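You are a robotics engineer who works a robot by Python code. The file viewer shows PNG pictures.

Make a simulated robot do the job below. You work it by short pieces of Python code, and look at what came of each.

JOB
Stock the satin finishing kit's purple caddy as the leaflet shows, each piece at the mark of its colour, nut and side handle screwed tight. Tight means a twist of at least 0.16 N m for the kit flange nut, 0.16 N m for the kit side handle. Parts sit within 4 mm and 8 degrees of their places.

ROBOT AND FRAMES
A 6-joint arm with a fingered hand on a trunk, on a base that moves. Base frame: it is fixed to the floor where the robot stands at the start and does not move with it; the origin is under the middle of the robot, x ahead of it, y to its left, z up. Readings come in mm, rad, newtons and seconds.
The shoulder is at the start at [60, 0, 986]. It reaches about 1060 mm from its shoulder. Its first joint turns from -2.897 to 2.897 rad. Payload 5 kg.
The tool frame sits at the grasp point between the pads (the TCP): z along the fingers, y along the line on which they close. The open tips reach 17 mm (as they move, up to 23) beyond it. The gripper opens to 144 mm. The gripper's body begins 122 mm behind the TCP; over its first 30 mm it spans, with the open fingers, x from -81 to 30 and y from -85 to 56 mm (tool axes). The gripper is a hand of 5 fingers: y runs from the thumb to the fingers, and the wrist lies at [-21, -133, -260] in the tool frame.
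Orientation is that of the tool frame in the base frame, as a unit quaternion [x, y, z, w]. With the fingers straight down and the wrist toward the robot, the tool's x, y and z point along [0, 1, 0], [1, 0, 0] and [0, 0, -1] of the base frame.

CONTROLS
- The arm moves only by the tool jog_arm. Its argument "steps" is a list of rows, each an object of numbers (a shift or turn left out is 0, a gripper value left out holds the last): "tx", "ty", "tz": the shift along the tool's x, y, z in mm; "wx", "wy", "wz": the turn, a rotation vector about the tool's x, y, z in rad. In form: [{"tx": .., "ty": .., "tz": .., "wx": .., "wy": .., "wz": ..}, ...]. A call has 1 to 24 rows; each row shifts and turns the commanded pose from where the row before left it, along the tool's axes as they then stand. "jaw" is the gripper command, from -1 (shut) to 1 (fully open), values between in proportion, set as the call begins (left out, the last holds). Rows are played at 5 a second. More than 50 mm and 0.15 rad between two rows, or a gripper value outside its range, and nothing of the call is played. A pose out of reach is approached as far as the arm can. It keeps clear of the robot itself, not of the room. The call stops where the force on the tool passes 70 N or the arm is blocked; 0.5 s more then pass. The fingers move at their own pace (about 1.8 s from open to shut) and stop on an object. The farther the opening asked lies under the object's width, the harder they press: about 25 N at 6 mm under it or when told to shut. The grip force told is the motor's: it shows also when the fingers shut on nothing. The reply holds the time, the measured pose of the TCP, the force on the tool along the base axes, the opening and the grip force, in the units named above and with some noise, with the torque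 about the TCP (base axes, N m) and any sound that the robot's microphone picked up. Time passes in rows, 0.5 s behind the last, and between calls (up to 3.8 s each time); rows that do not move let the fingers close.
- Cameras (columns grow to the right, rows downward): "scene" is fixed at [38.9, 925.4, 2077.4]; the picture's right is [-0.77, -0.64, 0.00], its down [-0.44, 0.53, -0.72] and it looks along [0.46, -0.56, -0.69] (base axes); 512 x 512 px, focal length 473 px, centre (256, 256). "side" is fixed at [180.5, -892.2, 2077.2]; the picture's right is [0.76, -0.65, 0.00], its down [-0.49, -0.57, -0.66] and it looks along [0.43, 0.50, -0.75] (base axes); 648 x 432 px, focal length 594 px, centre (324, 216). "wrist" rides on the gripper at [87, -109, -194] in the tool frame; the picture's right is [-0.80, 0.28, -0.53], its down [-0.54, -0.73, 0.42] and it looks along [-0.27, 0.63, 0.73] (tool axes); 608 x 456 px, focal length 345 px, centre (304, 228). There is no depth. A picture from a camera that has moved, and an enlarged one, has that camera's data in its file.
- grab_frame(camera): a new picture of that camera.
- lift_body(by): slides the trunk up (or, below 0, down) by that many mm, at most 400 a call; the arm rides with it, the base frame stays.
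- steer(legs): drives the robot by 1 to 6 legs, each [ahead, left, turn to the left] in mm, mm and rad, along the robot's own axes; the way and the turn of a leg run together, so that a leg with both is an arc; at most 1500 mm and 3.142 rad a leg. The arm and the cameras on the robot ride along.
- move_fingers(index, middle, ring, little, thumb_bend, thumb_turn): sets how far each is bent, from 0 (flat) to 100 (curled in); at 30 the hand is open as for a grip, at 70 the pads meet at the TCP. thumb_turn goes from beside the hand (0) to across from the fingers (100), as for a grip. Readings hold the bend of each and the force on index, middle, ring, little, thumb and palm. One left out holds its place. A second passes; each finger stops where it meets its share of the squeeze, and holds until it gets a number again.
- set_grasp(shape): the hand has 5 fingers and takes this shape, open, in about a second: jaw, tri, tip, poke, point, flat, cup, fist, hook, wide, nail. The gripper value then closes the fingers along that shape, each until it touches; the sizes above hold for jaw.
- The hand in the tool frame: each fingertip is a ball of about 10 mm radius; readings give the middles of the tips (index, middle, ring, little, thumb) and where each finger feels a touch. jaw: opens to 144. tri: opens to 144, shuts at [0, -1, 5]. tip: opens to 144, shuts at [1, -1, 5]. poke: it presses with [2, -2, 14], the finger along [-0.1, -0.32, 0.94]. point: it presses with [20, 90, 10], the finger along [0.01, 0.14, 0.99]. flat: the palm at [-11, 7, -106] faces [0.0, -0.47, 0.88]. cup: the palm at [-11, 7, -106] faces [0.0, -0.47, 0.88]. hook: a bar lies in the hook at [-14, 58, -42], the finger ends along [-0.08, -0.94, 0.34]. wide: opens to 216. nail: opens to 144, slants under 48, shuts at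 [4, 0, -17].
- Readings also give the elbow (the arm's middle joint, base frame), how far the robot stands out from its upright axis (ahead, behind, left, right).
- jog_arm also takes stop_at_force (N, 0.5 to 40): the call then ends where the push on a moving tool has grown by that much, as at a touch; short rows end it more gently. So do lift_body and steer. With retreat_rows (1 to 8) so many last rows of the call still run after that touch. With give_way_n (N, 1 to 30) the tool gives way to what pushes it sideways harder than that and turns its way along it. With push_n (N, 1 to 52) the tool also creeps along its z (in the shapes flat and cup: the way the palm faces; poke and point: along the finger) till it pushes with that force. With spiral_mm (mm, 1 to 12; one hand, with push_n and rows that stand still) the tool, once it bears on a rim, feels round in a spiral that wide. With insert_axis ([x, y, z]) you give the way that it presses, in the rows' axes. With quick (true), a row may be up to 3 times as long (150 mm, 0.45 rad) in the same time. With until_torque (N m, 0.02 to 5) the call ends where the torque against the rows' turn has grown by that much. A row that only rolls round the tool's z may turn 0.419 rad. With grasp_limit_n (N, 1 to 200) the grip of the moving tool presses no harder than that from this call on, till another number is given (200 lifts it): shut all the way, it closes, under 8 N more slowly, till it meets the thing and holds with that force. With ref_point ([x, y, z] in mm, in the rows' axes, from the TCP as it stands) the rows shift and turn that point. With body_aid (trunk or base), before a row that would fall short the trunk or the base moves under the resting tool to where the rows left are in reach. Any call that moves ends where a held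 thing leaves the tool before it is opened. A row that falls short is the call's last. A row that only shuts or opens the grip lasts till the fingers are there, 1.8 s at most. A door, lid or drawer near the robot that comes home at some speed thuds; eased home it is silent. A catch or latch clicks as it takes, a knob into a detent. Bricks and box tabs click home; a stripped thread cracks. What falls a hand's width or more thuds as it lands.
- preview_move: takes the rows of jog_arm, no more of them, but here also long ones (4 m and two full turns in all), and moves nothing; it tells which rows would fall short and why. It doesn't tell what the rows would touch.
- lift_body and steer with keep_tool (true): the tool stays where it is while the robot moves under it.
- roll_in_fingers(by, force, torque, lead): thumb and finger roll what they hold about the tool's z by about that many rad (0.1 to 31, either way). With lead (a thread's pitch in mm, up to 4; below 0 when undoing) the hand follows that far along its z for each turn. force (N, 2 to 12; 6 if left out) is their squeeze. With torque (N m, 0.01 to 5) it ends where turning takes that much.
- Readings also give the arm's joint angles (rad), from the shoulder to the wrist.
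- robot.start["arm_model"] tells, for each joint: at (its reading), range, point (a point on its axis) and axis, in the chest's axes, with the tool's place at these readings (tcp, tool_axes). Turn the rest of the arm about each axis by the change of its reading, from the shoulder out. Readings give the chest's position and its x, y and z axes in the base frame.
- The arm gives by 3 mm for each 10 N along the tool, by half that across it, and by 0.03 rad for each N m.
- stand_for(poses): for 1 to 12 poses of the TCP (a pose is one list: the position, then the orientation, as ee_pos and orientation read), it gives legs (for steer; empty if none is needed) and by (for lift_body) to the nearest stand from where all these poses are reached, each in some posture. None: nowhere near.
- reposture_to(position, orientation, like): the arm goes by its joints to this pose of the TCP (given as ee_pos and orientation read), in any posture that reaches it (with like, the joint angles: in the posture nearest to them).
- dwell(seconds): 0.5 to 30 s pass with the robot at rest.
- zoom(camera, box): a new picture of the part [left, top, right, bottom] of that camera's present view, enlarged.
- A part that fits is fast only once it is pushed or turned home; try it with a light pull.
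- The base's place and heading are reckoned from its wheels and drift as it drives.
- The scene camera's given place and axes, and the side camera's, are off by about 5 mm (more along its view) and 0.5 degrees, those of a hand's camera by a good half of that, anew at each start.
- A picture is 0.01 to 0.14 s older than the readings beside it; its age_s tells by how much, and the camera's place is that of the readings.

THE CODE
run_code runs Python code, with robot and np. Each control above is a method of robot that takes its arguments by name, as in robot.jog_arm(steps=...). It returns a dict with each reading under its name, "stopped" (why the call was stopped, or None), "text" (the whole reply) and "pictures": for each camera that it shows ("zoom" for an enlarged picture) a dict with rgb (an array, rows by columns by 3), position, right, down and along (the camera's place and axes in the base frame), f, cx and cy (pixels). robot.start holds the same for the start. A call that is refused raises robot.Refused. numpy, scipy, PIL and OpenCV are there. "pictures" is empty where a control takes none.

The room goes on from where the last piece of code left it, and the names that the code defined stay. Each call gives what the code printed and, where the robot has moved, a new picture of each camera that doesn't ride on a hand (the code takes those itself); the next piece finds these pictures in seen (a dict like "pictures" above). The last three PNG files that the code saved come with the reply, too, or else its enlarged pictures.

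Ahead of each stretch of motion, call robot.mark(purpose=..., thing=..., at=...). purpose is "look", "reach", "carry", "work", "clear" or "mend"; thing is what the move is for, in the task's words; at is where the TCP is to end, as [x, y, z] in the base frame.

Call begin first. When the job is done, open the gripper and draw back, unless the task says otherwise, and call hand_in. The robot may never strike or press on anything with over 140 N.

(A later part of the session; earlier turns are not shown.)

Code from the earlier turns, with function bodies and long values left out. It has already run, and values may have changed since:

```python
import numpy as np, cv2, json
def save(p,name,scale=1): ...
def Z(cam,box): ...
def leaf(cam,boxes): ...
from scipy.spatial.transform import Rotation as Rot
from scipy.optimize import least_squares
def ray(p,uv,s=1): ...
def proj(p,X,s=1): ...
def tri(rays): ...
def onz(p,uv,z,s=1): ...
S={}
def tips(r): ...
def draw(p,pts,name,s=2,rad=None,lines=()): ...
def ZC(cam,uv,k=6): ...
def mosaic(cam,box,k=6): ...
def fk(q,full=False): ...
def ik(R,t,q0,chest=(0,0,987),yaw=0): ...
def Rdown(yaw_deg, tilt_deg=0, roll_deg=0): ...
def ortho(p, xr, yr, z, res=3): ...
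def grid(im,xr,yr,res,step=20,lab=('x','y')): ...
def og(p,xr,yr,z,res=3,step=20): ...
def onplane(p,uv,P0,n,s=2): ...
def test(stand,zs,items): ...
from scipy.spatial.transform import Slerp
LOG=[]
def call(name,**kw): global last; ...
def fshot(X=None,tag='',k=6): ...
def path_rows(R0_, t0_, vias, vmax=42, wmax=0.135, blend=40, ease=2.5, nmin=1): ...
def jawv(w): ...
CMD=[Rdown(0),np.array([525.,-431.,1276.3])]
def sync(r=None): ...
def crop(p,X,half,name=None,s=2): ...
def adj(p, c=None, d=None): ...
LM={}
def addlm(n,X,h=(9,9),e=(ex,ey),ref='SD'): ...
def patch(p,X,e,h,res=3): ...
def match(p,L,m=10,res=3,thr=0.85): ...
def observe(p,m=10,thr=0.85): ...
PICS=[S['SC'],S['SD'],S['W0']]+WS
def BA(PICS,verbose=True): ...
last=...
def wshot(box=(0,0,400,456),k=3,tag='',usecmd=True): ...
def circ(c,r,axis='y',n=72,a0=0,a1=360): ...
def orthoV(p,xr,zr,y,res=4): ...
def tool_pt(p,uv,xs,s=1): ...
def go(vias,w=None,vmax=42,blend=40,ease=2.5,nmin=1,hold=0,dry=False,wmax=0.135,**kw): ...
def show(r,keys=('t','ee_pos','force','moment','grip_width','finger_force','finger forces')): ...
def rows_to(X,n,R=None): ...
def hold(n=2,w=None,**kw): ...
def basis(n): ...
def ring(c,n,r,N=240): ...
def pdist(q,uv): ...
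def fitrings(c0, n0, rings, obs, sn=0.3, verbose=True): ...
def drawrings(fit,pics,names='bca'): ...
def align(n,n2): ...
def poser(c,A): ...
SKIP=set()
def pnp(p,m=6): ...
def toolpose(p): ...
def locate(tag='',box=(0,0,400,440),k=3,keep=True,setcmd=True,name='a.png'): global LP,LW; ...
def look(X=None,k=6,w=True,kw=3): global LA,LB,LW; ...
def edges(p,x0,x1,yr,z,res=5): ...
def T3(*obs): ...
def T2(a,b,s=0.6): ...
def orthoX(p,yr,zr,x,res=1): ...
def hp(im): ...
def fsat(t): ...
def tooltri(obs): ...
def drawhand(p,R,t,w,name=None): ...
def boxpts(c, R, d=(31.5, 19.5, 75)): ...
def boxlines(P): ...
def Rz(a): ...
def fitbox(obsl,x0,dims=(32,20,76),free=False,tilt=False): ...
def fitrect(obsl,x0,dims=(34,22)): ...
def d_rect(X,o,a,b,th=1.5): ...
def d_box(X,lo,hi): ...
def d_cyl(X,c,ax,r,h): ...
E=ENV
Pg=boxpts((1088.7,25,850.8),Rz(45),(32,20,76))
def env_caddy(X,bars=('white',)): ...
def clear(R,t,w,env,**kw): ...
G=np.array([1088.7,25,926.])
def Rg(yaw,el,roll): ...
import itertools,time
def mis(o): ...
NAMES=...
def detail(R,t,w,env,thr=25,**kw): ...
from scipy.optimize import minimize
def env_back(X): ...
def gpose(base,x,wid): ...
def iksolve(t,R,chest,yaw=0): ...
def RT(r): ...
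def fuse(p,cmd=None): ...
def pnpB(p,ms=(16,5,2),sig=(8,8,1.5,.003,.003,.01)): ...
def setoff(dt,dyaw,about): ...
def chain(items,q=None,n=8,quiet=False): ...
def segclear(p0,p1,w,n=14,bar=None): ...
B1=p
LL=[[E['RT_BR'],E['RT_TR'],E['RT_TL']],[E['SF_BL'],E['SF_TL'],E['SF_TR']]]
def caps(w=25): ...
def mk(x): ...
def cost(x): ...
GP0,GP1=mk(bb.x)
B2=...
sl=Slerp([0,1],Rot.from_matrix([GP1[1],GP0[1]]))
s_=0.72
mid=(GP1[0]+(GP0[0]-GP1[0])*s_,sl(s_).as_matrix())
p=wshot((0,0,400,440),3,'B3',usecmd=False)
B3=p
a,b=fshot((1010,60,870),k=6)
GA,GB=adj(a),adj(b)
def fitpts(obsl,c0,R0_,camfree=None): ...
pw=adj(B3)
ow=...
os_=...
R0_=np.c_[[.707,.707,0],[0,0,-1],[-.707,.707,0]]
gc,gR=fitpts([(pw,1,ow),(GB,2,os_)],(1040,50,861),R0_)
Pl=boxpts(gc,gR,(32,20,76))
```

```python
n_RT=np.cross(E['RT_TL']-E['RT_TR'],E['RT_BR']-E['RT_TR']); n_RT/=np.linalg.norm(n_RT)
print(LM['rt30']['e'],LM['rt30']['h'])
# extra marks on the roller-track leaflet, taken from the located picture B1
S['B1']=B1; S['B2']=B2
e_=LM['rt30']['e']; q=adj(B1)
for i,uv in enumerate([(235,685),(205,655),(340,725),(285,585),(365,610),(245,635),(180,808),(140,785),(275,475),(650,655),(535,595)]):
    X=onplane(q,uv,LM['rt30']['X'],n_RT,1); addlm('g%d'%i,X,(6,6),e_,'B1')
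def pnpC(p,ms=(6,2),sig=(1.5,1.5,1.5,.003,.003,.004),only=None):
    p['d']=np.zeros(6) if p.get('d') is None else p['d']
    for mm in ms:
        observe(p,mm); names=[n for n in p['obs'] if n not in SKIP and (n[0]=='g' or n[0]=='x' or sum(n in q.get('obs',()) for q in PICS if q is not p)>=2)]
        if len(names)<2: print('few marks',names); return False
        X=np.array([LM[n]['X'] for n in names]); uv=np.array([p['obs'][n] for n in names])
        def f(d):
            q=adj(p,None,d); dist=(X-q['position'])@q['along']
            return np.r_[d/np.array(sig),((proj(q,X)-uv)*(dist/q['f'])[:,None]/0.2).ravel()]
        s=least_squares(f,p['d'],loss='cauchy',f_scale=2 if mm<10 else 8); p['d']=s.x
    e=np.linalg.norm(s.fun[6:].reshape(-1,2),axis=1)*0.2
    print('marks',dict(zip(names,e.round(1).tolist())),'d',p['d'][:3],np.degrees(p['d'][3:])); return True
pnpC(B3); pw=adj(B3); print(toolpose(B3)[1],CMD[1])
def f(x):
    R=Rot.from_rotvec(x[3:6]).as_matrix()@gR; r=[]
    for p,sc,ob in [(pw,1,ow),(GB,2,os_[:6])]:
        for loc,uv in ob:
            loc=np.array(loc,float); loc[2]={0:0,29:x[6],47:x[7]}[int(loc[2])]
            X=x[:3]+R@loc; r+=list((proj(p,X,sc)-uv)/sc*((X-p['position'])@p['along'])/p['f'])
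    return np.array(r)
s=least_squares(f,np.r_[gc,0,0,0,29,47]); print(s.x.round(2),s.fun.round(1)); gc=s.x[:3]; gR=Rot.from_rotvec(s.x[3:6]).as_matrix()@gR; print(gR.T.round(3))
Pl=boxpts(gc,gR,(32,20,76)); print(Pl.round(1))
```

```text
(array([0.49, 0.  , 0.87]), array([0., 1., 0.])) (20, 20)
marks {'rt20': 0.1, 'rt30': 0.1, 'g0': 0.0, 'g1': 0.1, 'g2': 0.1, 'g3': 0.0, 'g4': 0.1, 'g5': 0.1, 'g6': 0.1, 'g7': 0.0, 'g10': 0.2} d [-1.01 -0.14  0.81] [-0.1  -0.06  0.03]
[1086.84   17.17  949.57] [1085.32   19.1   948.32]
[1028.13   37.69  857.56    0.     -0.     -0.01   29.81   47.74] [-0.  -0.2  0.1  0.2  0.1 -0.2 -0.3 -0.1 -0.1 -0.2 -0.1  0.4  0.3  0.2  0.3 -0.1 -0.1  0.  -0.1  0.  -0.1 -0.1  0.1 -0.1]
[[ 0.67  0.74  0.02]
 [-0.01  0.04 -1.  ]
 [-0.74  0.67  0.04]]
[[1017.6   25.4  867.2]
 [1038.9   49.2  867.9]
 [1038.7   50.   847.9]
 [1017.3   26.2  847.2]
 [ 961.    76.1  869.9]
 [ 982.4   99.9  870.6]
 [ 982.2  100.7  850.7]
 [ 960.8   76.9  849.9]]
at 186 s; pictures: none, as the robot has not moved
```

```python
def d_tri(X,A_,B_,C_,th=1.5):
    # distance to a thin vertical triangle (plane y=const)
    y=A_[1]; P2=X[:,[0,2]]; V=[np.array(v)[[0,2]] for v in(A_,B_,C_)]; dm=np.full(len(X),1e9); ins=np.ones(len(X),bool); sg=np.sign(np.cross(V[1]-V[0],V[2]-V[0]))
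    for i in range(3):
        a,b=V[i],V[(i+1)%3]; e=b-a; tt=np.clip((P2-a)@e/(e@e),0,1); dm=np.minimum(dm,np.linalg.norm(P2-a-tt[:,None]*e,axis=1)); ins&=sg*(e[0]*(P2[:,1]-a[1])-e[1]*(P2[:,0]-a[0]))>=0
    return np.hypot(np.where(ins,0,dm),X[:,1]-y)-th
def env_gap(X):
    d=env_back(X); del d['sill']
    d['bench']=X[:,2]-849+6   # fingertips may come near the bench
    d['gusRT']=d_tri(X,(912,165,850),(1085,165,850),(1020,165,1040)); d['gusSF']=d_tri(X,(888,-106,850),(1060,-106,850),(996,-106,1040))
    return d
ub=gR[:,2]; wb=gR[:,0]; yaw0=np.degrees(np.arctan2(wb[1],wb[0])); print(yaw0)
def lpose(s,dy,tilt,roll,flip=0,h=4):
    R=Rdown(yaw0+dy+flip,tilt,roll); c=gc+ub*s+np.array([0,0,h+24*abs(np.sin(np.radians(tilt)))])
    return R,c-R@np.array([0,0,4.5])
t0=time.time(); out=[]
for s in(8,16,24,32,40,50,60,68):
    for dy in(-20,-10,0,10,20):
        for tilt in(-10,0,10):
            for roll in range(-60,61,5):
                R,t=lpose(s,dy,tilt,roll); c=clear(R,t,42,env_gap); out.append((round(c[0],1),s,dy,tilt,roll,c[1],NAMES[c[2]]))
out.sort(key=lambda o:-o[0])
for s in(8,16,24,32,40,50,60,68):
    for o in [o for o in out if o[1]==s][:2]+[o for o in out if o[1]==s and abs(o[2])<=10 and o[3]==0][:1]: print(o)
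out2=[]
for base in(yaw0-90,yaw0+90):
  for off in(-8,0,8):
    for dy in(-15,-8,0,8,15):
        for tilt in(-5,0,5):
            for roll in range(-60,61,5):
                R=Rdown(base+dy,tilt,roll); t=gc+ub*39+wb*off+[0,0,4+45*abs(np.sin(np.radians(tilt)))]-R@np.array([0,0,4.5]); c=clear(R,t,88,env_gap); out2.append((round(c[0],1),round(base),off,dy,tilt,roll,c[1],NAMES[c[2]]))
out2.sort(key=lambda o:-o[0]); print(out2[:5],time.time()-t0)
```

```text
48.03513001409492
(np.float64(0.6), 8, -20, 10, -5, 'RT', 'palmI')
(np.float64(0.2), 8, -10, 10, -5, 'RT', 'palmI')
(np.float64(-4.2), 8, 0, 0, -10, 'RT', 'palmI')
(np.float64(3.1), 16, -20, 10, 0, 'SF', 'wr0')
(np.float64(-2.5), 16, -10, 10, 0, 'SF', 'wr0')
(np.float64(-7.1), 16, 0, 0, 40, 'SF', 'camarm')
(np.float64(-1.2), 24, -20, 10, 0, 'RT', 'palmI')
(np.float64(-2.7), 24, -10, 10, 0, 'RT', 'palmI')
(np.float64(-7.8), 24, 10, 0, 35, 'SF', 'camarm')
(np.float64(1.0), 32, -20, 10, 5, 'SF', 'wr0')
(np.float64(-4.5), 32, -10, 10, 5, 'SF', 'wr0')
(np.float64(-7.4), 32, 0, 0, 0, 'SF', 'palmR')
(np.float64(-3.2), 40, -20, 10, 5, 'RT', 'palmI')
(np.float64(-5.8), 40, -10, 10, 5, 'RT', 'palmI')
(np.float64(-8.1), 40, 0, 0, 45, 'SF', 'camarm')
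(np.float64(-0.9), 50, 20, 10, 30, 'SF', 'wrist')
(np.float64(-1.0), 50, -20, 10, 10, 'SF', 'palmL')
(np.float64(-7.8), 50, 0, 0, 50, 'SF', 'camarm')
(np.float64(-5.7), 60, -20, 10, 15, 'SF', 'wr0')
(np.float64(-7.5), 60, 10, -10, 40, 'SF', 'camarm')
(np.float64(-7.7), 60, 10, 0, 45, 'SF', 'camarm')
(np.float64(-1.8), 68, 20, 10, 35, 'wall', 'wrist')
(np.float64(-4.3), 68, -20, 10, 15, 'RT', 'palmI')
(np.float64(-7.4), 68, 10, 0, 40, 'SF', 'camarm')
[(np.float64(-5.8), -42, 0, -15, 5, -50, 'gusRT', 'th3'), (np.float64(-7.9), -42, -8, -15, 5, -55, 'wall', 'wrist'), (np.float64(-9.9), -42, -8, -15, 0, -55, 'gusRT', 'th3'), (np.float64(-9.9), 138, 8, 15, -5, -35, 'RT', 'l0'), (np.float64(-10.0), -42, -8, -15, 5, -50, 'RT', 'wrist')] 10.706102848052979
at 186 s; pictures: none, as the robot has not moved
```

```python
def env_all(X,**kw):
    d=env_gap(X); d.update(env_caddy(X,**kw)); d['back']=d_box(X,(846,-152,850),(853,256,905)); return d
ca,cb=adj(S['SC']),adj(S['SD'])
print('caddy back wall check'); 
q=crop(GB,(860,20,880),200); 
print(onz(GB,(0,515),905,2),onz(GB,(410,860),905,2),onz(GB,(0,515),902,2))
def presspose(P,yaw,tilt,roll,w=0):
    R=Rdown(yaw,tilt,roll); y=w/2+10
    if abs(tilt)<1: c=np.array([0,0,4.5])
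    else: c=np.array([0,y if tilt>0 else -y,4.5])
    return R,np.array(P)+[0,0,9.5]-R@c
top=lambda lx,s: gc+ub*s+wb*lx+np.array([0,0,10.])
t0=time.time()
for lx,s in((-6,66),(-6,52),(-4,38)):
    P=top(lx,s); out=[]
    for yaw in range(-100,111,10):
        for tilt in(-45,-30,-15,0,15,30):
            for roll in range(-60,61,10):
                R,t=presspose(P,yaw,tilt,roll)
                if (R@np.array([-21,-133,-260]))[0]>-50: continue
                c=clear(R,t,0,env_all); out.append((round(float(c[0]),1),yaw,tilt,roll,c[1],NAMES[c[2]]))
    out.sort(key=lambda o:-o[0]); print(lx,s,P.round())
    for tl in(-45,-30,-15,0,15,30): print('   ',[o for o in out if o[2]==tl][:3])
print(time.time()-t0)
```

```text
caddy back wall check
[845.6  113.14 905.  ] [848.54 -34.6  905.  ] [847.29 115.72 902.  ]
-6 66 [975.  77. 870.]
    [(-15.3, -70, -45, 10, 'RT', 'th1'), (-15.7, -30, -45, -30, 'RT', 'th1'), (-15.9, -60, -45, 0, 'RT', 'th1')]
    [(-4.7, 0, -30, 10, 'RT', 'idx2'), (-5.7, 10, -30, 10, 'RT', 'idx2'), (-6.7, -10, -30, 20, 'SF', 'l0')]
    [(-2.7, 0, -15, 10, 'RT', 'idx2'), (-6.6, 10, -15, 10, 'RT', 'idx2'), (-6.7, -10, -15, 10, 'RT', 'th1')]
    [(-2.9, 0, 0, 10, 'RT', 'th1'), (-6.2, 10, 0, 10, 'RT', 'palmI'), (-7.6, -10, 0, 10, 'RT', 'th1')]
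    [(-3.6, 0, 15, 10, 'RT', 'th0'), (-4.8, 10, 15, 10, 'RT', 'palmI'), (-8.2, -10, 15, 10, 'RT', 'th0')]
    [(-11.5, -70, 30, 40, 'RT', 'th1'), (-12.2, 110, 30, -60, 'RT', 'm0'), (-12.6, 90, 30, -30, 'RT', 'r0')]
-6 52 [985.  68. 869.]
    [(-19.6, -60, -45, 0, 'RT', 'th2'), (-19.8, -70, -45, 10, 'RT', 'th2'), (-19.9, -50, -45, -10, 'RT', 'th2')]
    [(0.8, -10, -30, 10, 'RT', 'th1'), (-5.8, 0, -30, 10, 'SF', 'l0'), (-6.6, -30, -30, 20, 'RT', 'th1')]
    [(-4.8, -20, -15, 10, 'SF', 'l0'), (-5.0, -10, -15, 10, 'SF', 'palmL'), (-6.8, 0, -15, 10, 'SF', 'palmL')]
    [(-6.3, -10, 0, 10, 'SF', 'palmL'), (-6.7, -20, 0, 10, 'SF', 'palmL'), (-7.4, 0, 0, 10, 'SF', 'palmL')]
    [(-8.4, 0, 15, 10, 'SF', 'palmL'), (-8.5, -10, 15, 10, 'SF', 'palmL'), (-9.0, -20, 15, 0, 'RT', 'th1')]
    [(-10.9, -70, 30, 50, 'SF', 'idx2'), (-11.1, -80, 30, 10, 'RT', 'th1'), (-11.1, -80, 30, 20, 'RT', 'th1')]
-4 38 [997.  60. 869.]
    [(-20.2, 70, -45, -20, 'SF', 'palmL'), (-22.6, -80, -45, 10, 'gusRT', 'th3'), (-22.7, -100, -45, 30, 'gusRT', 'th3')]
    [(-0.7, -20, -30, 10, 'SF', 'l0'), (-1.9, 10, -30, 0, 'RT', 'idx2'), (-3.2, 0, -30, 0, 'RT', 'idx2')]
    [(-5.2, -10, -15, 0, 'RT', 'palmI'), (-5.7, 0, -15, 0, 'RT', 'palmI'), (-6.6, -60, -15, 40, 'SF', 'r0')]
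    [(-4.6, -10, 0, 0, 'RT', 'palmI'), (-5.7, -20, 0, 0, 'RT', 'th1'), (-5.7, 0, 0, 0, 'RT', 'palmI')]
    [(-3.3, -10, 15, 0, 'RT', 'palmI'), (-5.0, -20, 15, 0, 'RT', 'th2'), (-5.3, 0, 15, 0, 'RT', 'palmI')]
    [(-4.8, -100, 30, 10, 'RT', 'th2'), (-5.7, -90, 30, 10, 'SF', 'palmM'), (-7.2, -90, 30, 20, 'SF', 'm0')]
14.501056671142578
at 186 s; pictures: none, as the robot has not moved
```

```python
CMD[0],CMD[1]=toolpose(B3); cur=(CMD[1].copy(),CMD[0].copy())
GP2=(np.array([1066,24,1115.]),Rdown(34,4,-19)); GP3=(np.array([940,36,1130.]),Rdown(25,4,-12)); GP4=(np.array([860,42,1020.]),Rdown(0,5,6))
for p0,p1 in((cur,GP1),(GP1,GP2),(GP2,GP3),(GP3,GP4)): print(segclear(p0,p1,48).round(0))
chain([GP1,GP2,GP3,GP4])
robot.mark(purpose='mend',thing='green bar',at=[886,48,882])
rows,Pk,Rk=go([GP1,GP2,GP3,GP4],vmax=30,blend=15,ease=4,dry=True)
cl=[clear(Rk[i].as_matrix(),Pk[i],48,env_back)[0] for i in range(len(Pk))]; print(np.round(cl))
if min(cl)>4:
    go([GP1,GP2,GP3,GP4],vmax=30,blend=15,ease=4)
    r=call('set_grasp',shape='point'); print(r['fingertips'],r['bend'])
    p=wshot((0,0,400,440),3,'B4',usecmd=False); pnpC(p); B4=p; LP=p; R,t=toolpose(p); print(t-CMD[1])
    draw(adj(p),[],'a.png',1,lines=boxlines(Pl)+LL)
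    a,b=fshot(t+[20,0,70],k=5); drawhand(adj(a),R,t,42,'b.png'); drawhand(adj(b),R,t,42,'c.png')
```

```text
[5. 5. 5. 6. 6. 7. 7. 7. 7. 7. 8. 8. 8. 7.]
[ 7.  7.  7.  8.  8.  9. 10. 10. 11. 12. 14. 15. 17. 18.]
[18. 20. 25. 23. 21. 22. 26. 31. 37. 45. 52. 60. 68. 76.]
[76. 77. 78. 78. 78. 78. 78. 78. 78. 78. 79. 80. 81. 82.]
[1081.   -2. 1013.] [ 0.21  0.6   1.21  0.01  0.88 -1.25] err 0.0 0.0 minbend 0.74
[1066.   24. 1115.] [ 0.2   0.49  1.13 -0.02  1.07 -1.3 ] err 0.0 0.0 minbend 0.9
[ 940.   36. 1130.] [ 0.24  0.15  1.55 -0.    1.04 -1.14] err 0.0 0.0 minbend 1.03
[ 860.   42. 1020.] [ 0.33  0.03  1.96  0.21  0.79 -0.76] err 0.0 0.0 minbend 0.79
18 rows; every row is in reach
fingertips at the last pose, as now bent (base frame): [[892.0, 47.0, 1011.0], [859.0, 27.0, 1084.0], [855.0, 1.0, 1093.0], [854.0, -16.0, 1101.0], [824.0, 46.0, 1018.0]]
[ 5.  5.  6.  7.  8.  8. 11. 15. 23. 22. 36. 58. 77. 78. 78. 79. 80. 81. 82.]
t 190.2 | ee_pos [857.3, 46.6, 1018.9] | force [0.2, -0.4, 0.2] | moment [0.0, -0.03, -0.01] | grip_width 48.8 | finger_force 0.0 | finger forces [0.1, 0.0, 0.0, 0.0, 0.0, 0.1] | yaw -0.2 tilt 7.9
    meas-cmd [-3.67  1.11 -1.1 ] [ 0.32 -0.28 -0.21]
t 191.8 | ee_pos [857.1, 46.7, 1019.2] | force [-1.1, -0.1, 1.1] | moment [-0.03, -0.02, 0.0] | grip_width 0.0 | finger_force 0.0 | finger forces [0.0, 0.0, 0.0, 0.0, 0.0, 0.1] | yaw -0.2 tilt 7.9
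[[18.8, 89.7, -0.4], [-14.3, -12.2, -73.9], [-35.1, -14.5, -85.4], [-51.8, -14.4, -87.6], [26.1, 45.5, -36.6]] [27.0, 97.0, 98.0, 96.0, 98.0, 61.0]
marks {'rt00': 0.1, 'rt01': 0.1, 'rt02': 0.1, 'rt10': 0.1, 'rt11': 0.0, 'rt12': 0.1, 'rt20': 0.0, 'rt21': 0.1, 'rt22': 0.1, 'rt30': 0.1, 'rt31': 0.1, 'rt40': 0.2, 'g0': 0.1, 'g1': 0.1, 'g2': 0.1, 'g3': 0.1, 'g4': 0.1, 'g5': 0.0, 'g6': 0.4, 'g7': 0.3, 'g8': 0.1, 'g9': 0.1, 'g10': 0.2} d [-0.02 -0.09  0.47] [-0.06 -0.08 -0.11]
[-2.5   0.08 -0.31]
at 192 s; pictures: scene, side, a.png, b.png, c.png
```

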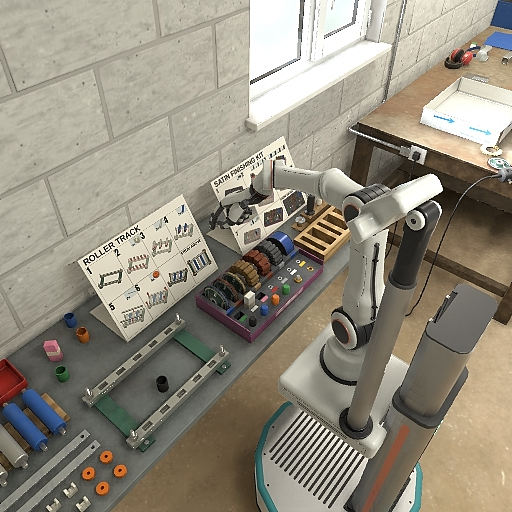

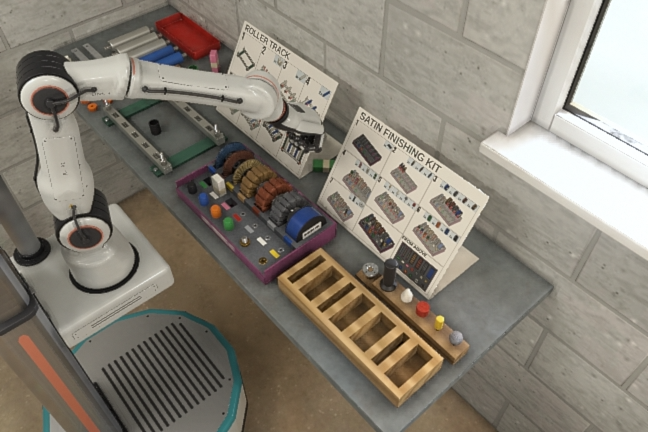

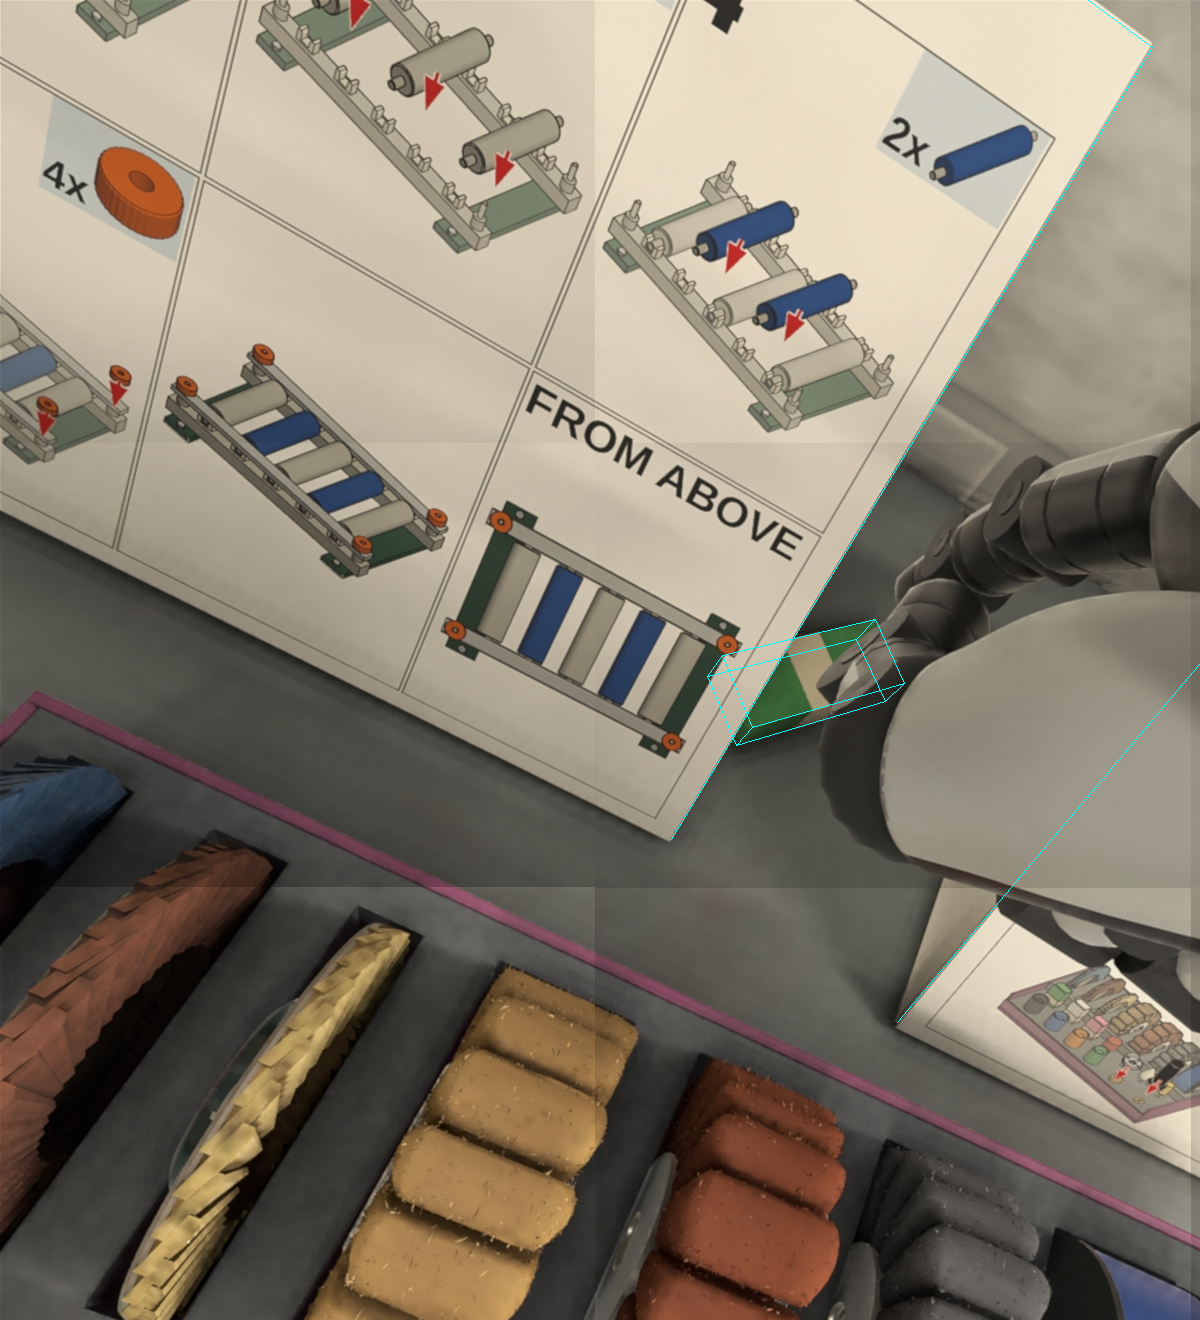

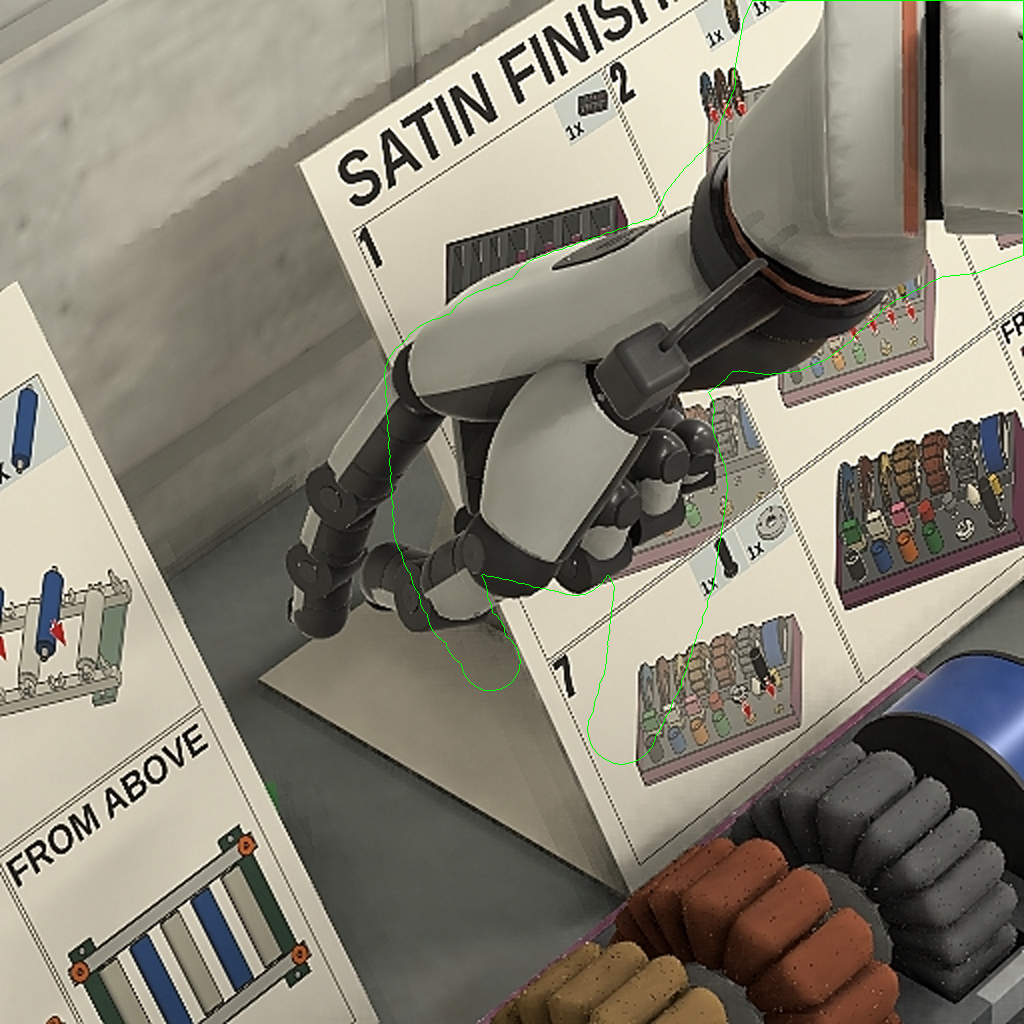

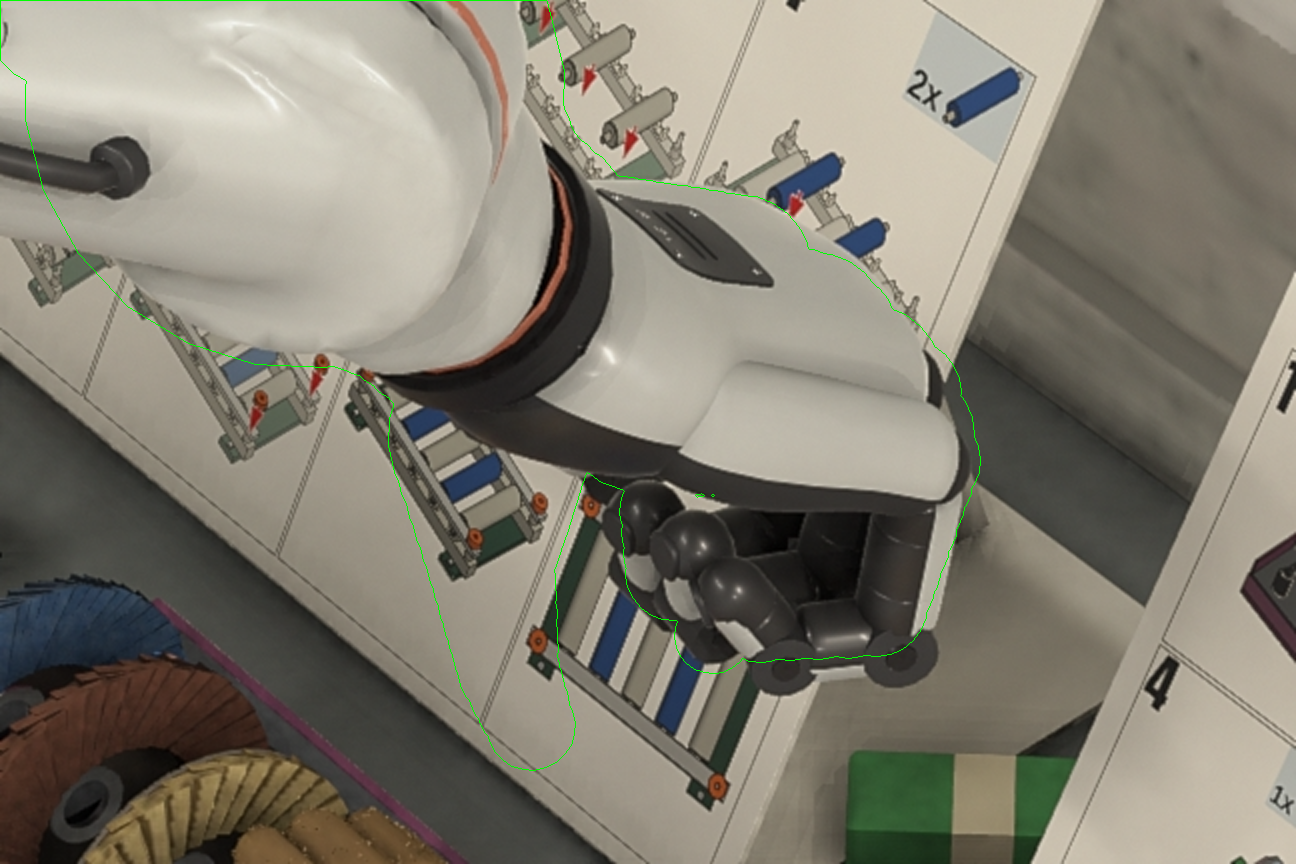

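```python
_caps_tip=caps
def mkcaps(C):
    P=[];Rr=[];ID=[]
    for i,(a,b,r0,r1) in enumerate(C):
        a,b=np.array(a,float),np.array(b,float); n=max(int(np.linalg.norm(a-b)/7),1)
        for s in np.linspace(0,1,n+1): P.append(a+(b-a)*s);Rr.append(r0+(r1-r0)*s);ID.append(i)
    return np.array(P),np.array(Rr),np.array(ID)
BODY=[((12,35,-112),(5,-55,-160),17,24),((-14,38,-110),(-15,-58,-165),18,26),((-40,34,-114),(-35,-58,-165),18,26),((-64,26,-118),(-52,-50,-160),16,24),
       ((-21,-72,-180),(-21,-91,-204),37,37),((-21,-91,-204),(-21,-120,-243),37,48),((-21,-133,-260),(-21,-133,-260),58,58),
       ((10,-90,-200),(87,-113,-200),9,9),((90,-115,-202),(90,-115,-202),21,21)]
CURL=[((-14,48,-105),(-13,36,-36),13,14),((-13,36,-36),(-12,0,-42),14,13),((-12,0,-42),(-13,-10,-72),13,10),
       ((-44,44,-108),(-39,32,-44),13,14),((-39,32,-44),(-35,-2,-50),14,13),((-35,-2,-50),(-35,-12,-82),13,10),
       ((-69,30,-112),(-62,24,-52),12,13),((-62,24,-52),(-54,-5,-57),13,12),((-54,-5,-57),(-51,-14,-88),12,10)]
def caps(w=25):
    if w=='point':
        return mkcaps([((19,89.5,0),(19,86,-24),10,12),((19,86,-24),(18,77,-53),12,13),((18,77,-53),(16,44,-109),13,13),
          ((26,45.5,-36.6),(26,27,-26),12,13),((26,27,-26),(24,2,-50),13,16),((24,2,-50),(18,-20,-95),16,25),((18,-20,-95),(10,-38,-125),25,20)]+CURL+BODY)
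    y=w/2+9
    return mkcaps([((0,y,5),(2,y+12,-10),10,10.5),((2,y+12,-10),(7,y*0.75+27,-43),11,13),((7,y*0.75+27,-43),(15,43,-108),13,13),
       ((0,-y,6),(0,-y*0.75-17,-20),11.5,13),((0,-y*0.75-17,-20),(0,-y*0.35-38,-62),13,16),((0,-y*0.35-38,-62),(6,-47,-98),16,25),((6,-47,-98),(6,-42,-130),25,20)]+CURL+BODY)
HC={}
drawhand(adj(a),R,t,'point','b.png'); drawhand(adj(b),R,t,'point','c.png')
TIP=np.array([19,89.6,0.])
def ppose(P,yaw,tilt,roll): 
    R_=Rdown(yaw,tilt,roll); return np.array(P)+[0,0,9.5]-R_@TIP,R_
def env_all(X,**kw):
    d=env_gap(X); d['bench']=X[:,2]-849+10; d.update(env_caddy(X,**kw)); d['back']=d_box(X,(843,-152,850),(851,256,905)); d['top']=d_box(X,(717,-150,850),(846,250,902.5)); return d
for P in(top(-7,68),top(-7,62),top(-7,55),top(-5,45),[915,35,869],[915,20,869],[930,45,869]):
    bb=None
    for x0 in([0,0,8],[-15,10,8],[15,-10,0],[20,10,10]):
        def f(x): t_,R_=ppose(P,*x); return -clear(R_,t_,'point',env_all)[0]+0.0005*(x**2).sum()
        s=minimize(f,x0,method='Nelder-Mead',options=dict(initial_simplex=np.array(x0)+np.random.randn(4,3)*6,maxfev=300))
        if bb is None or s.fun<bb.fun: bb=s
    t_,R_=ppose(P,*bb.x); c=clear(R_,t_,'point',env_all); print(np.round(P),bb.x.round(1),round(c[0],1),c[1],NAMES[c[2]])
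```

```text
[973.  78. 870.] [-5.3  1.4 21. ] 8.6 SF l0
[977.  74. 870.] [-9.9  4.8 27. ] 7.1 RT th0
[983.  69. 869.] [-13.4   3.5  27.8] 5.9 back l2
[991.  64. 869.] [-14.6   4.3  24.7] 2.1 RT th0
[915  35 869] [-18.7  33.7  -5.9] 29.6 bench idx0
[915  20 869] [-26.   31.8 -11.3] 29.6 SF m0
[930  45 869] [-11.4  26.3   0.3] 27.1 RT idx0
at 192 s; pictures: b.png, c.png
```

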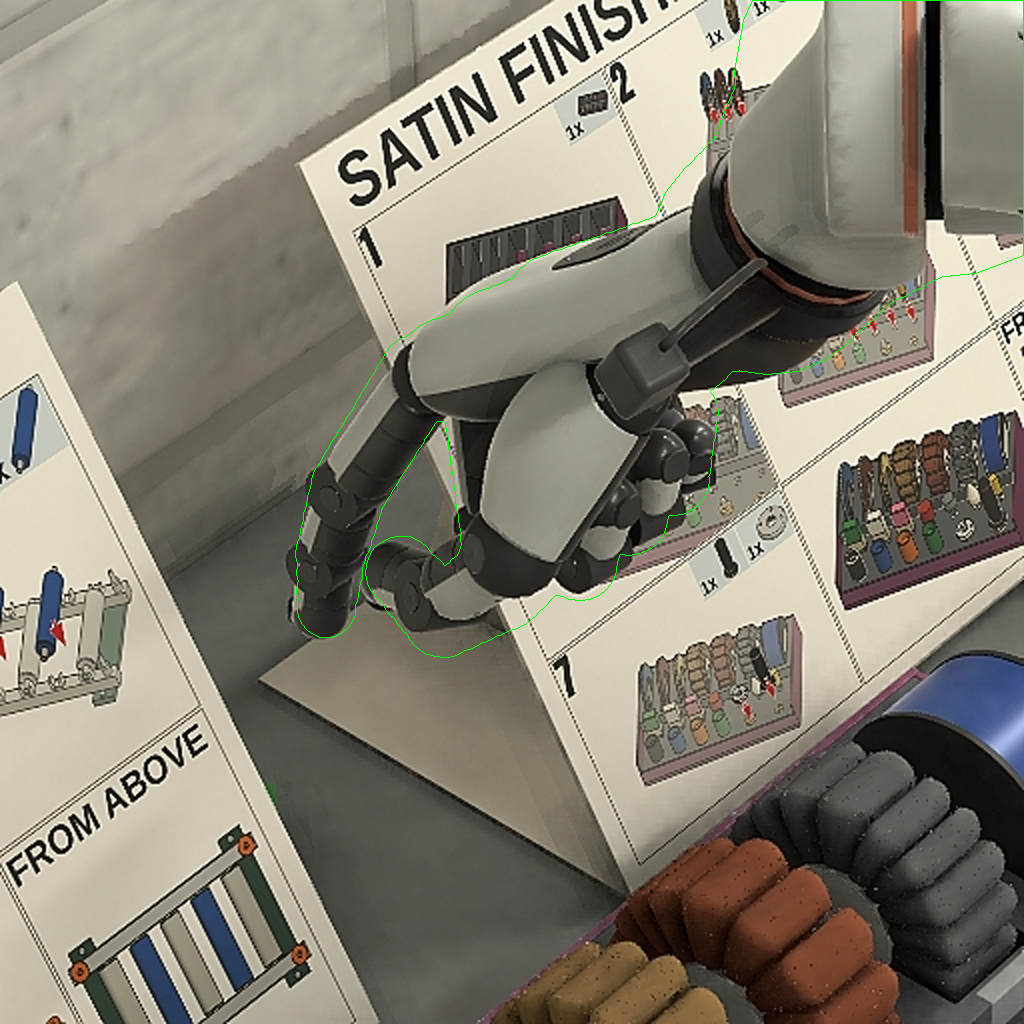

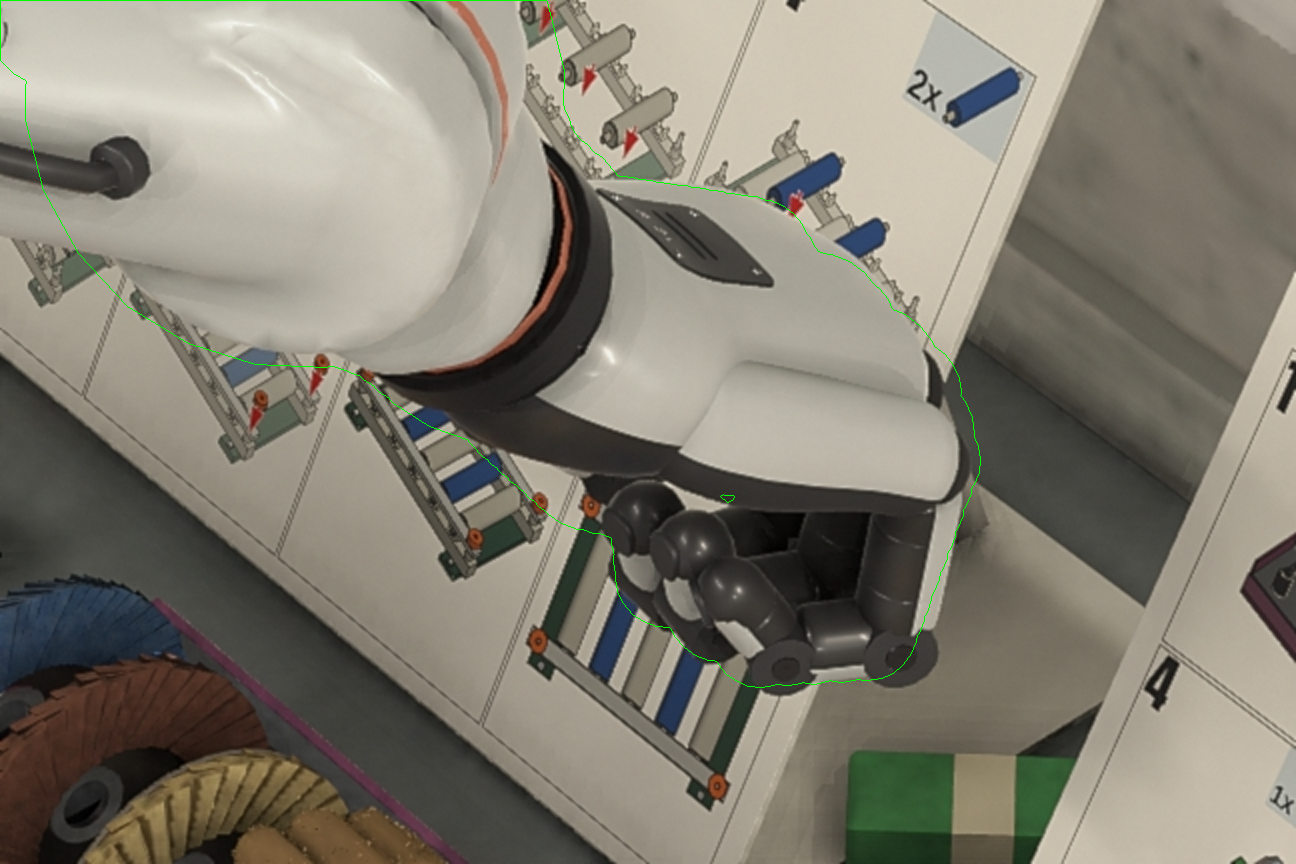

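```python
CURL[6]=((-69,30,-112),(-63,29,-54),12,14); CURL[7]=((-63,29,-54),(-54,-4,-56),14,12); CURL[3]=((-44,44,-108),(-39,36,-45),13,14); CURL[4]=((-39,36,-45),(-35,-2,-50),14,13)
_c=caps
def caps(w=25):
    if w=='point':
        return mkcaps([((19,89.5,0),(19,86,-24),10,12),((19,86,-24),(18,77,-53),12,13),((18,77,-53),(16,44,-109),13,13),
          ((26,45.5,-36.6),(25,27,-31),12,12),((25,27,-31),(24,2,-54),12,15),((24,2,-54),(18,-20,-95),15,24),((18,-20,-95),(10,-38,-125),24,20)]+CURL+BODY)
    return _c(w)
HC={}
def bestpress(P,x0s=([0,0,15],[-10,4,25])):
    bb=None
    for x0 in x0s:
        def f(x): t_,R_=ppose(P,*x); return -min(clear(R_,t_,'point',env_all)[0],16)+0.0005*((x-x0s[0])**2).sum()
        s=minimize(f,x0,method='Nelder-Mead',options=dict(initial_simplex=np.array(x0)+np.random.randn(4,3)*5,maxfev=250))
        if bb is None or s.fun<bb.fun: bb=s
    t_,R_=ppose(P,*bb.x); c=clear(R_,t_,'point',env_all); return bb.x,c
for lx in(-4,-1,2):
    for s_ in(70,64,58):
        P=top(lx,s_); x_,c=bestpress(P); print(lx,s_,np.round(P),x_.round(1),round(c[0],1),c[1],NAMES[c[2]])
for P in([972,60,869],[965,42,869],[945,32,869],[918,30,869]):
    x_,c=bestpress(P,([-5,10,10],[-10,20,5])); print(np.round(P),x_.round(1),round(c[0],1),c[1],NAMES[c[2]])
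```

```text
-4 70 [973.  81. 870.] [-6.7  2.4 23.4] 7.1 RT th0
-4 64 [978.  77. 870.] [-11.7   7.8  31.3] 5.2 SF l0
-4 58 [982.  73. 870.] [-15.3   8.6  33.3] 4.4 SF r0
-1 70 [975.  84. 870.] [-6.5 -1.1 24.7] 5.6 RT th0
-1 64 [980.  80. 870.] [-10.7   1.6  30.5] 3.3 RT th0
-1 58 [984.  76. 870.] [-14.9   5.8  35.3] 2.8 RT th0
2 70 [977.  86. 870.] [-5.9 -4.5 25.4] 4.0 RT th0
2 64 [982.  82. 870.] [-9.5 -2.2 29.4] 1.1 RT th0
2 58 [986.  78. 870.] [-22.9  23.2  46.6] 2.2 RT th0
[972  60 869] [-21.   18.9  25.3] 13.2 back l1
[965  42 869] [-14.    7.7   5.6] 16.0 SF r0
[945  32 869] [-5.1 12.2  7.6] 16.0 gr l2
[918  30 869] [ 1.7 23.2  7.3] 16.0 re m1
at 192 s; pictures: none, as the robot has not moved
```

```python
def pclear(Pk,Rk,w,env=None,n=3,**kw):
    env=env or env_all; s=np.linspace(0,len(Pk)-1,n*(len(Pk)-1)+1); Rr=Slerp(np.arange(len(Pk)),Rk)(s).as_matrix(); Pp=np.stack([np.interp(s,np.arange(len(Pk)),Pk[:,j]) for j in range(3)],1)
    c=[clear(Rr[i],Pp[i],w,env,**kw) for i in range(len(s))]; k=int(np.argmin([x[0] for x in c])); print('clear',[round(x[0]) for x in c[::n]],'min',round(c[k][0],1),c[k][1],NAMES[c[k][2]]); return c[k][0]
def plan(vias,w,env=None,kw={},**k):
    vias=[(v[0],Rdown(v[1]) if np.isscalar(v[1]) else (CMD[0] if v[1] is None else v[1])) for v in vias]
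    rows,Pk,Rk=path_rows(CMD[0],CMD[1],vias,k.get('vmax',42),k.get('wmax',0.135),k.get('blend',40),k.get('ease',2.5)); return pclear(Pk,Rk,w,env,**kw)
CMD[0],CMD[1]=toolpose(B4)
PP=top(-2,69); xo,c=bestpress(PP); print(PP,xo,c)
V=[ppose(PP+[-8,-12,45],*(xo+[0,4,-4])),ppose(PP+[0,-3,9],*xo)]
if plan(V,'point',vmax=25,blend=15)>3.5:
    chain(V); go(V,vmax=25,blend=15)
    p=wshot((0,0,400,440),3,'B5',usecmd=False); pnpC(p); B5=p; LP=p; R,t=toolpose(p); print(t-CMD[1],'tip',t+R@np.array(last['fingertips'][0]))
    draw(adj(p),[PP],'a.png',1,lines=boxlines(Pl)+LL)
    a,b=fshot(PP+[-40,-20,40],k=6); drawhand(adj(a),R,t,'point','b.png'); drawhand(adj(b),R,t,'point','c.png')
```

```text
[975.49  82.27 870.  ] [-6.35 -1.86 23.15] (np.float64(5.752972857330594), 'RT', 3)
clear [47, 42, 32, 18, 7, 4, 5, 6, 7] min 3.4 RT idx0
at 192 s; pictures: none, as the robot has not moved
```

```python
V=[ppose(PP+[-10,-22,45],*(xo+[0,4,-4])),ppose(PP+[0,-4,9],*xo)]
if plan(V,'point',vmax=25,blend=15)>4.5:
    chain(V); go(V,vmax=25,blend=15)
    p=wshot((0,0,400,440),3,'B5',usecmd=False); pnpC(p); B5=p; LP=p; R,t=toolpose(p); print(t-CMD[1],'tip',t+R@np.array(last['fingertips'][0]))
    draw(adj(p),[PP],'a.png',1,lines=boxlines(Pl)+LL)
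    a,b=fshot(PP+[-40,-20,40],k=6); drawhand(adj(a),R,t,'point','b.png'); drawhand(adj(b),R,t,'point','c.png')
```

```text
clear [47, 42, 33, 21, 14, 12, 10, 7, 6] min 5.7 SF l0
[874.  52. 922.] [ 0.4   0.2   2.09  0.84  0.6  -1.13] err 0.0 0.0 minbend 0.6
[885.  71. 878.] [ 0.4   0.29  2.15  1.28  0.59 -1.55] err 0.0 0.0 minbend 0.58
t 193.9 | ee_pos [883.6, 74.4, 878.7] | force [0.4, -0.7, -0.1] | moment [0.0, 0.02, 0.0] | grip_width 0.0 | finger_force 0.0 | finger forces [0.0, 0.1, 0.0, 0.1, 0.0, 0.0] | yaw -6.1 tilt 23.4
    meas-cmd [-2.15  0.11  0.58] [0.25 0.35 0.29]
marks {'rt00': 0.1, 'rt01': 0.1, 'rt02': 0.1, 'rt10': 0.1, 'rt11': 0.0, 'rt12': 0.0, 'rt20': 0.1, 'g0': 0.1, 'g1': 0.0, 'g5': 0.1, 'g6': 0.5, 'g7': 0.4} d [ 0.27 -1.05 -0.48] [ 0.02 -0.02 -0.04]
[-1.08 -0.76 -0.1 ] tip [973.86  78.26 888.02]
at 194 s; pictures: scene, side, a.png, b.png, c.png
```

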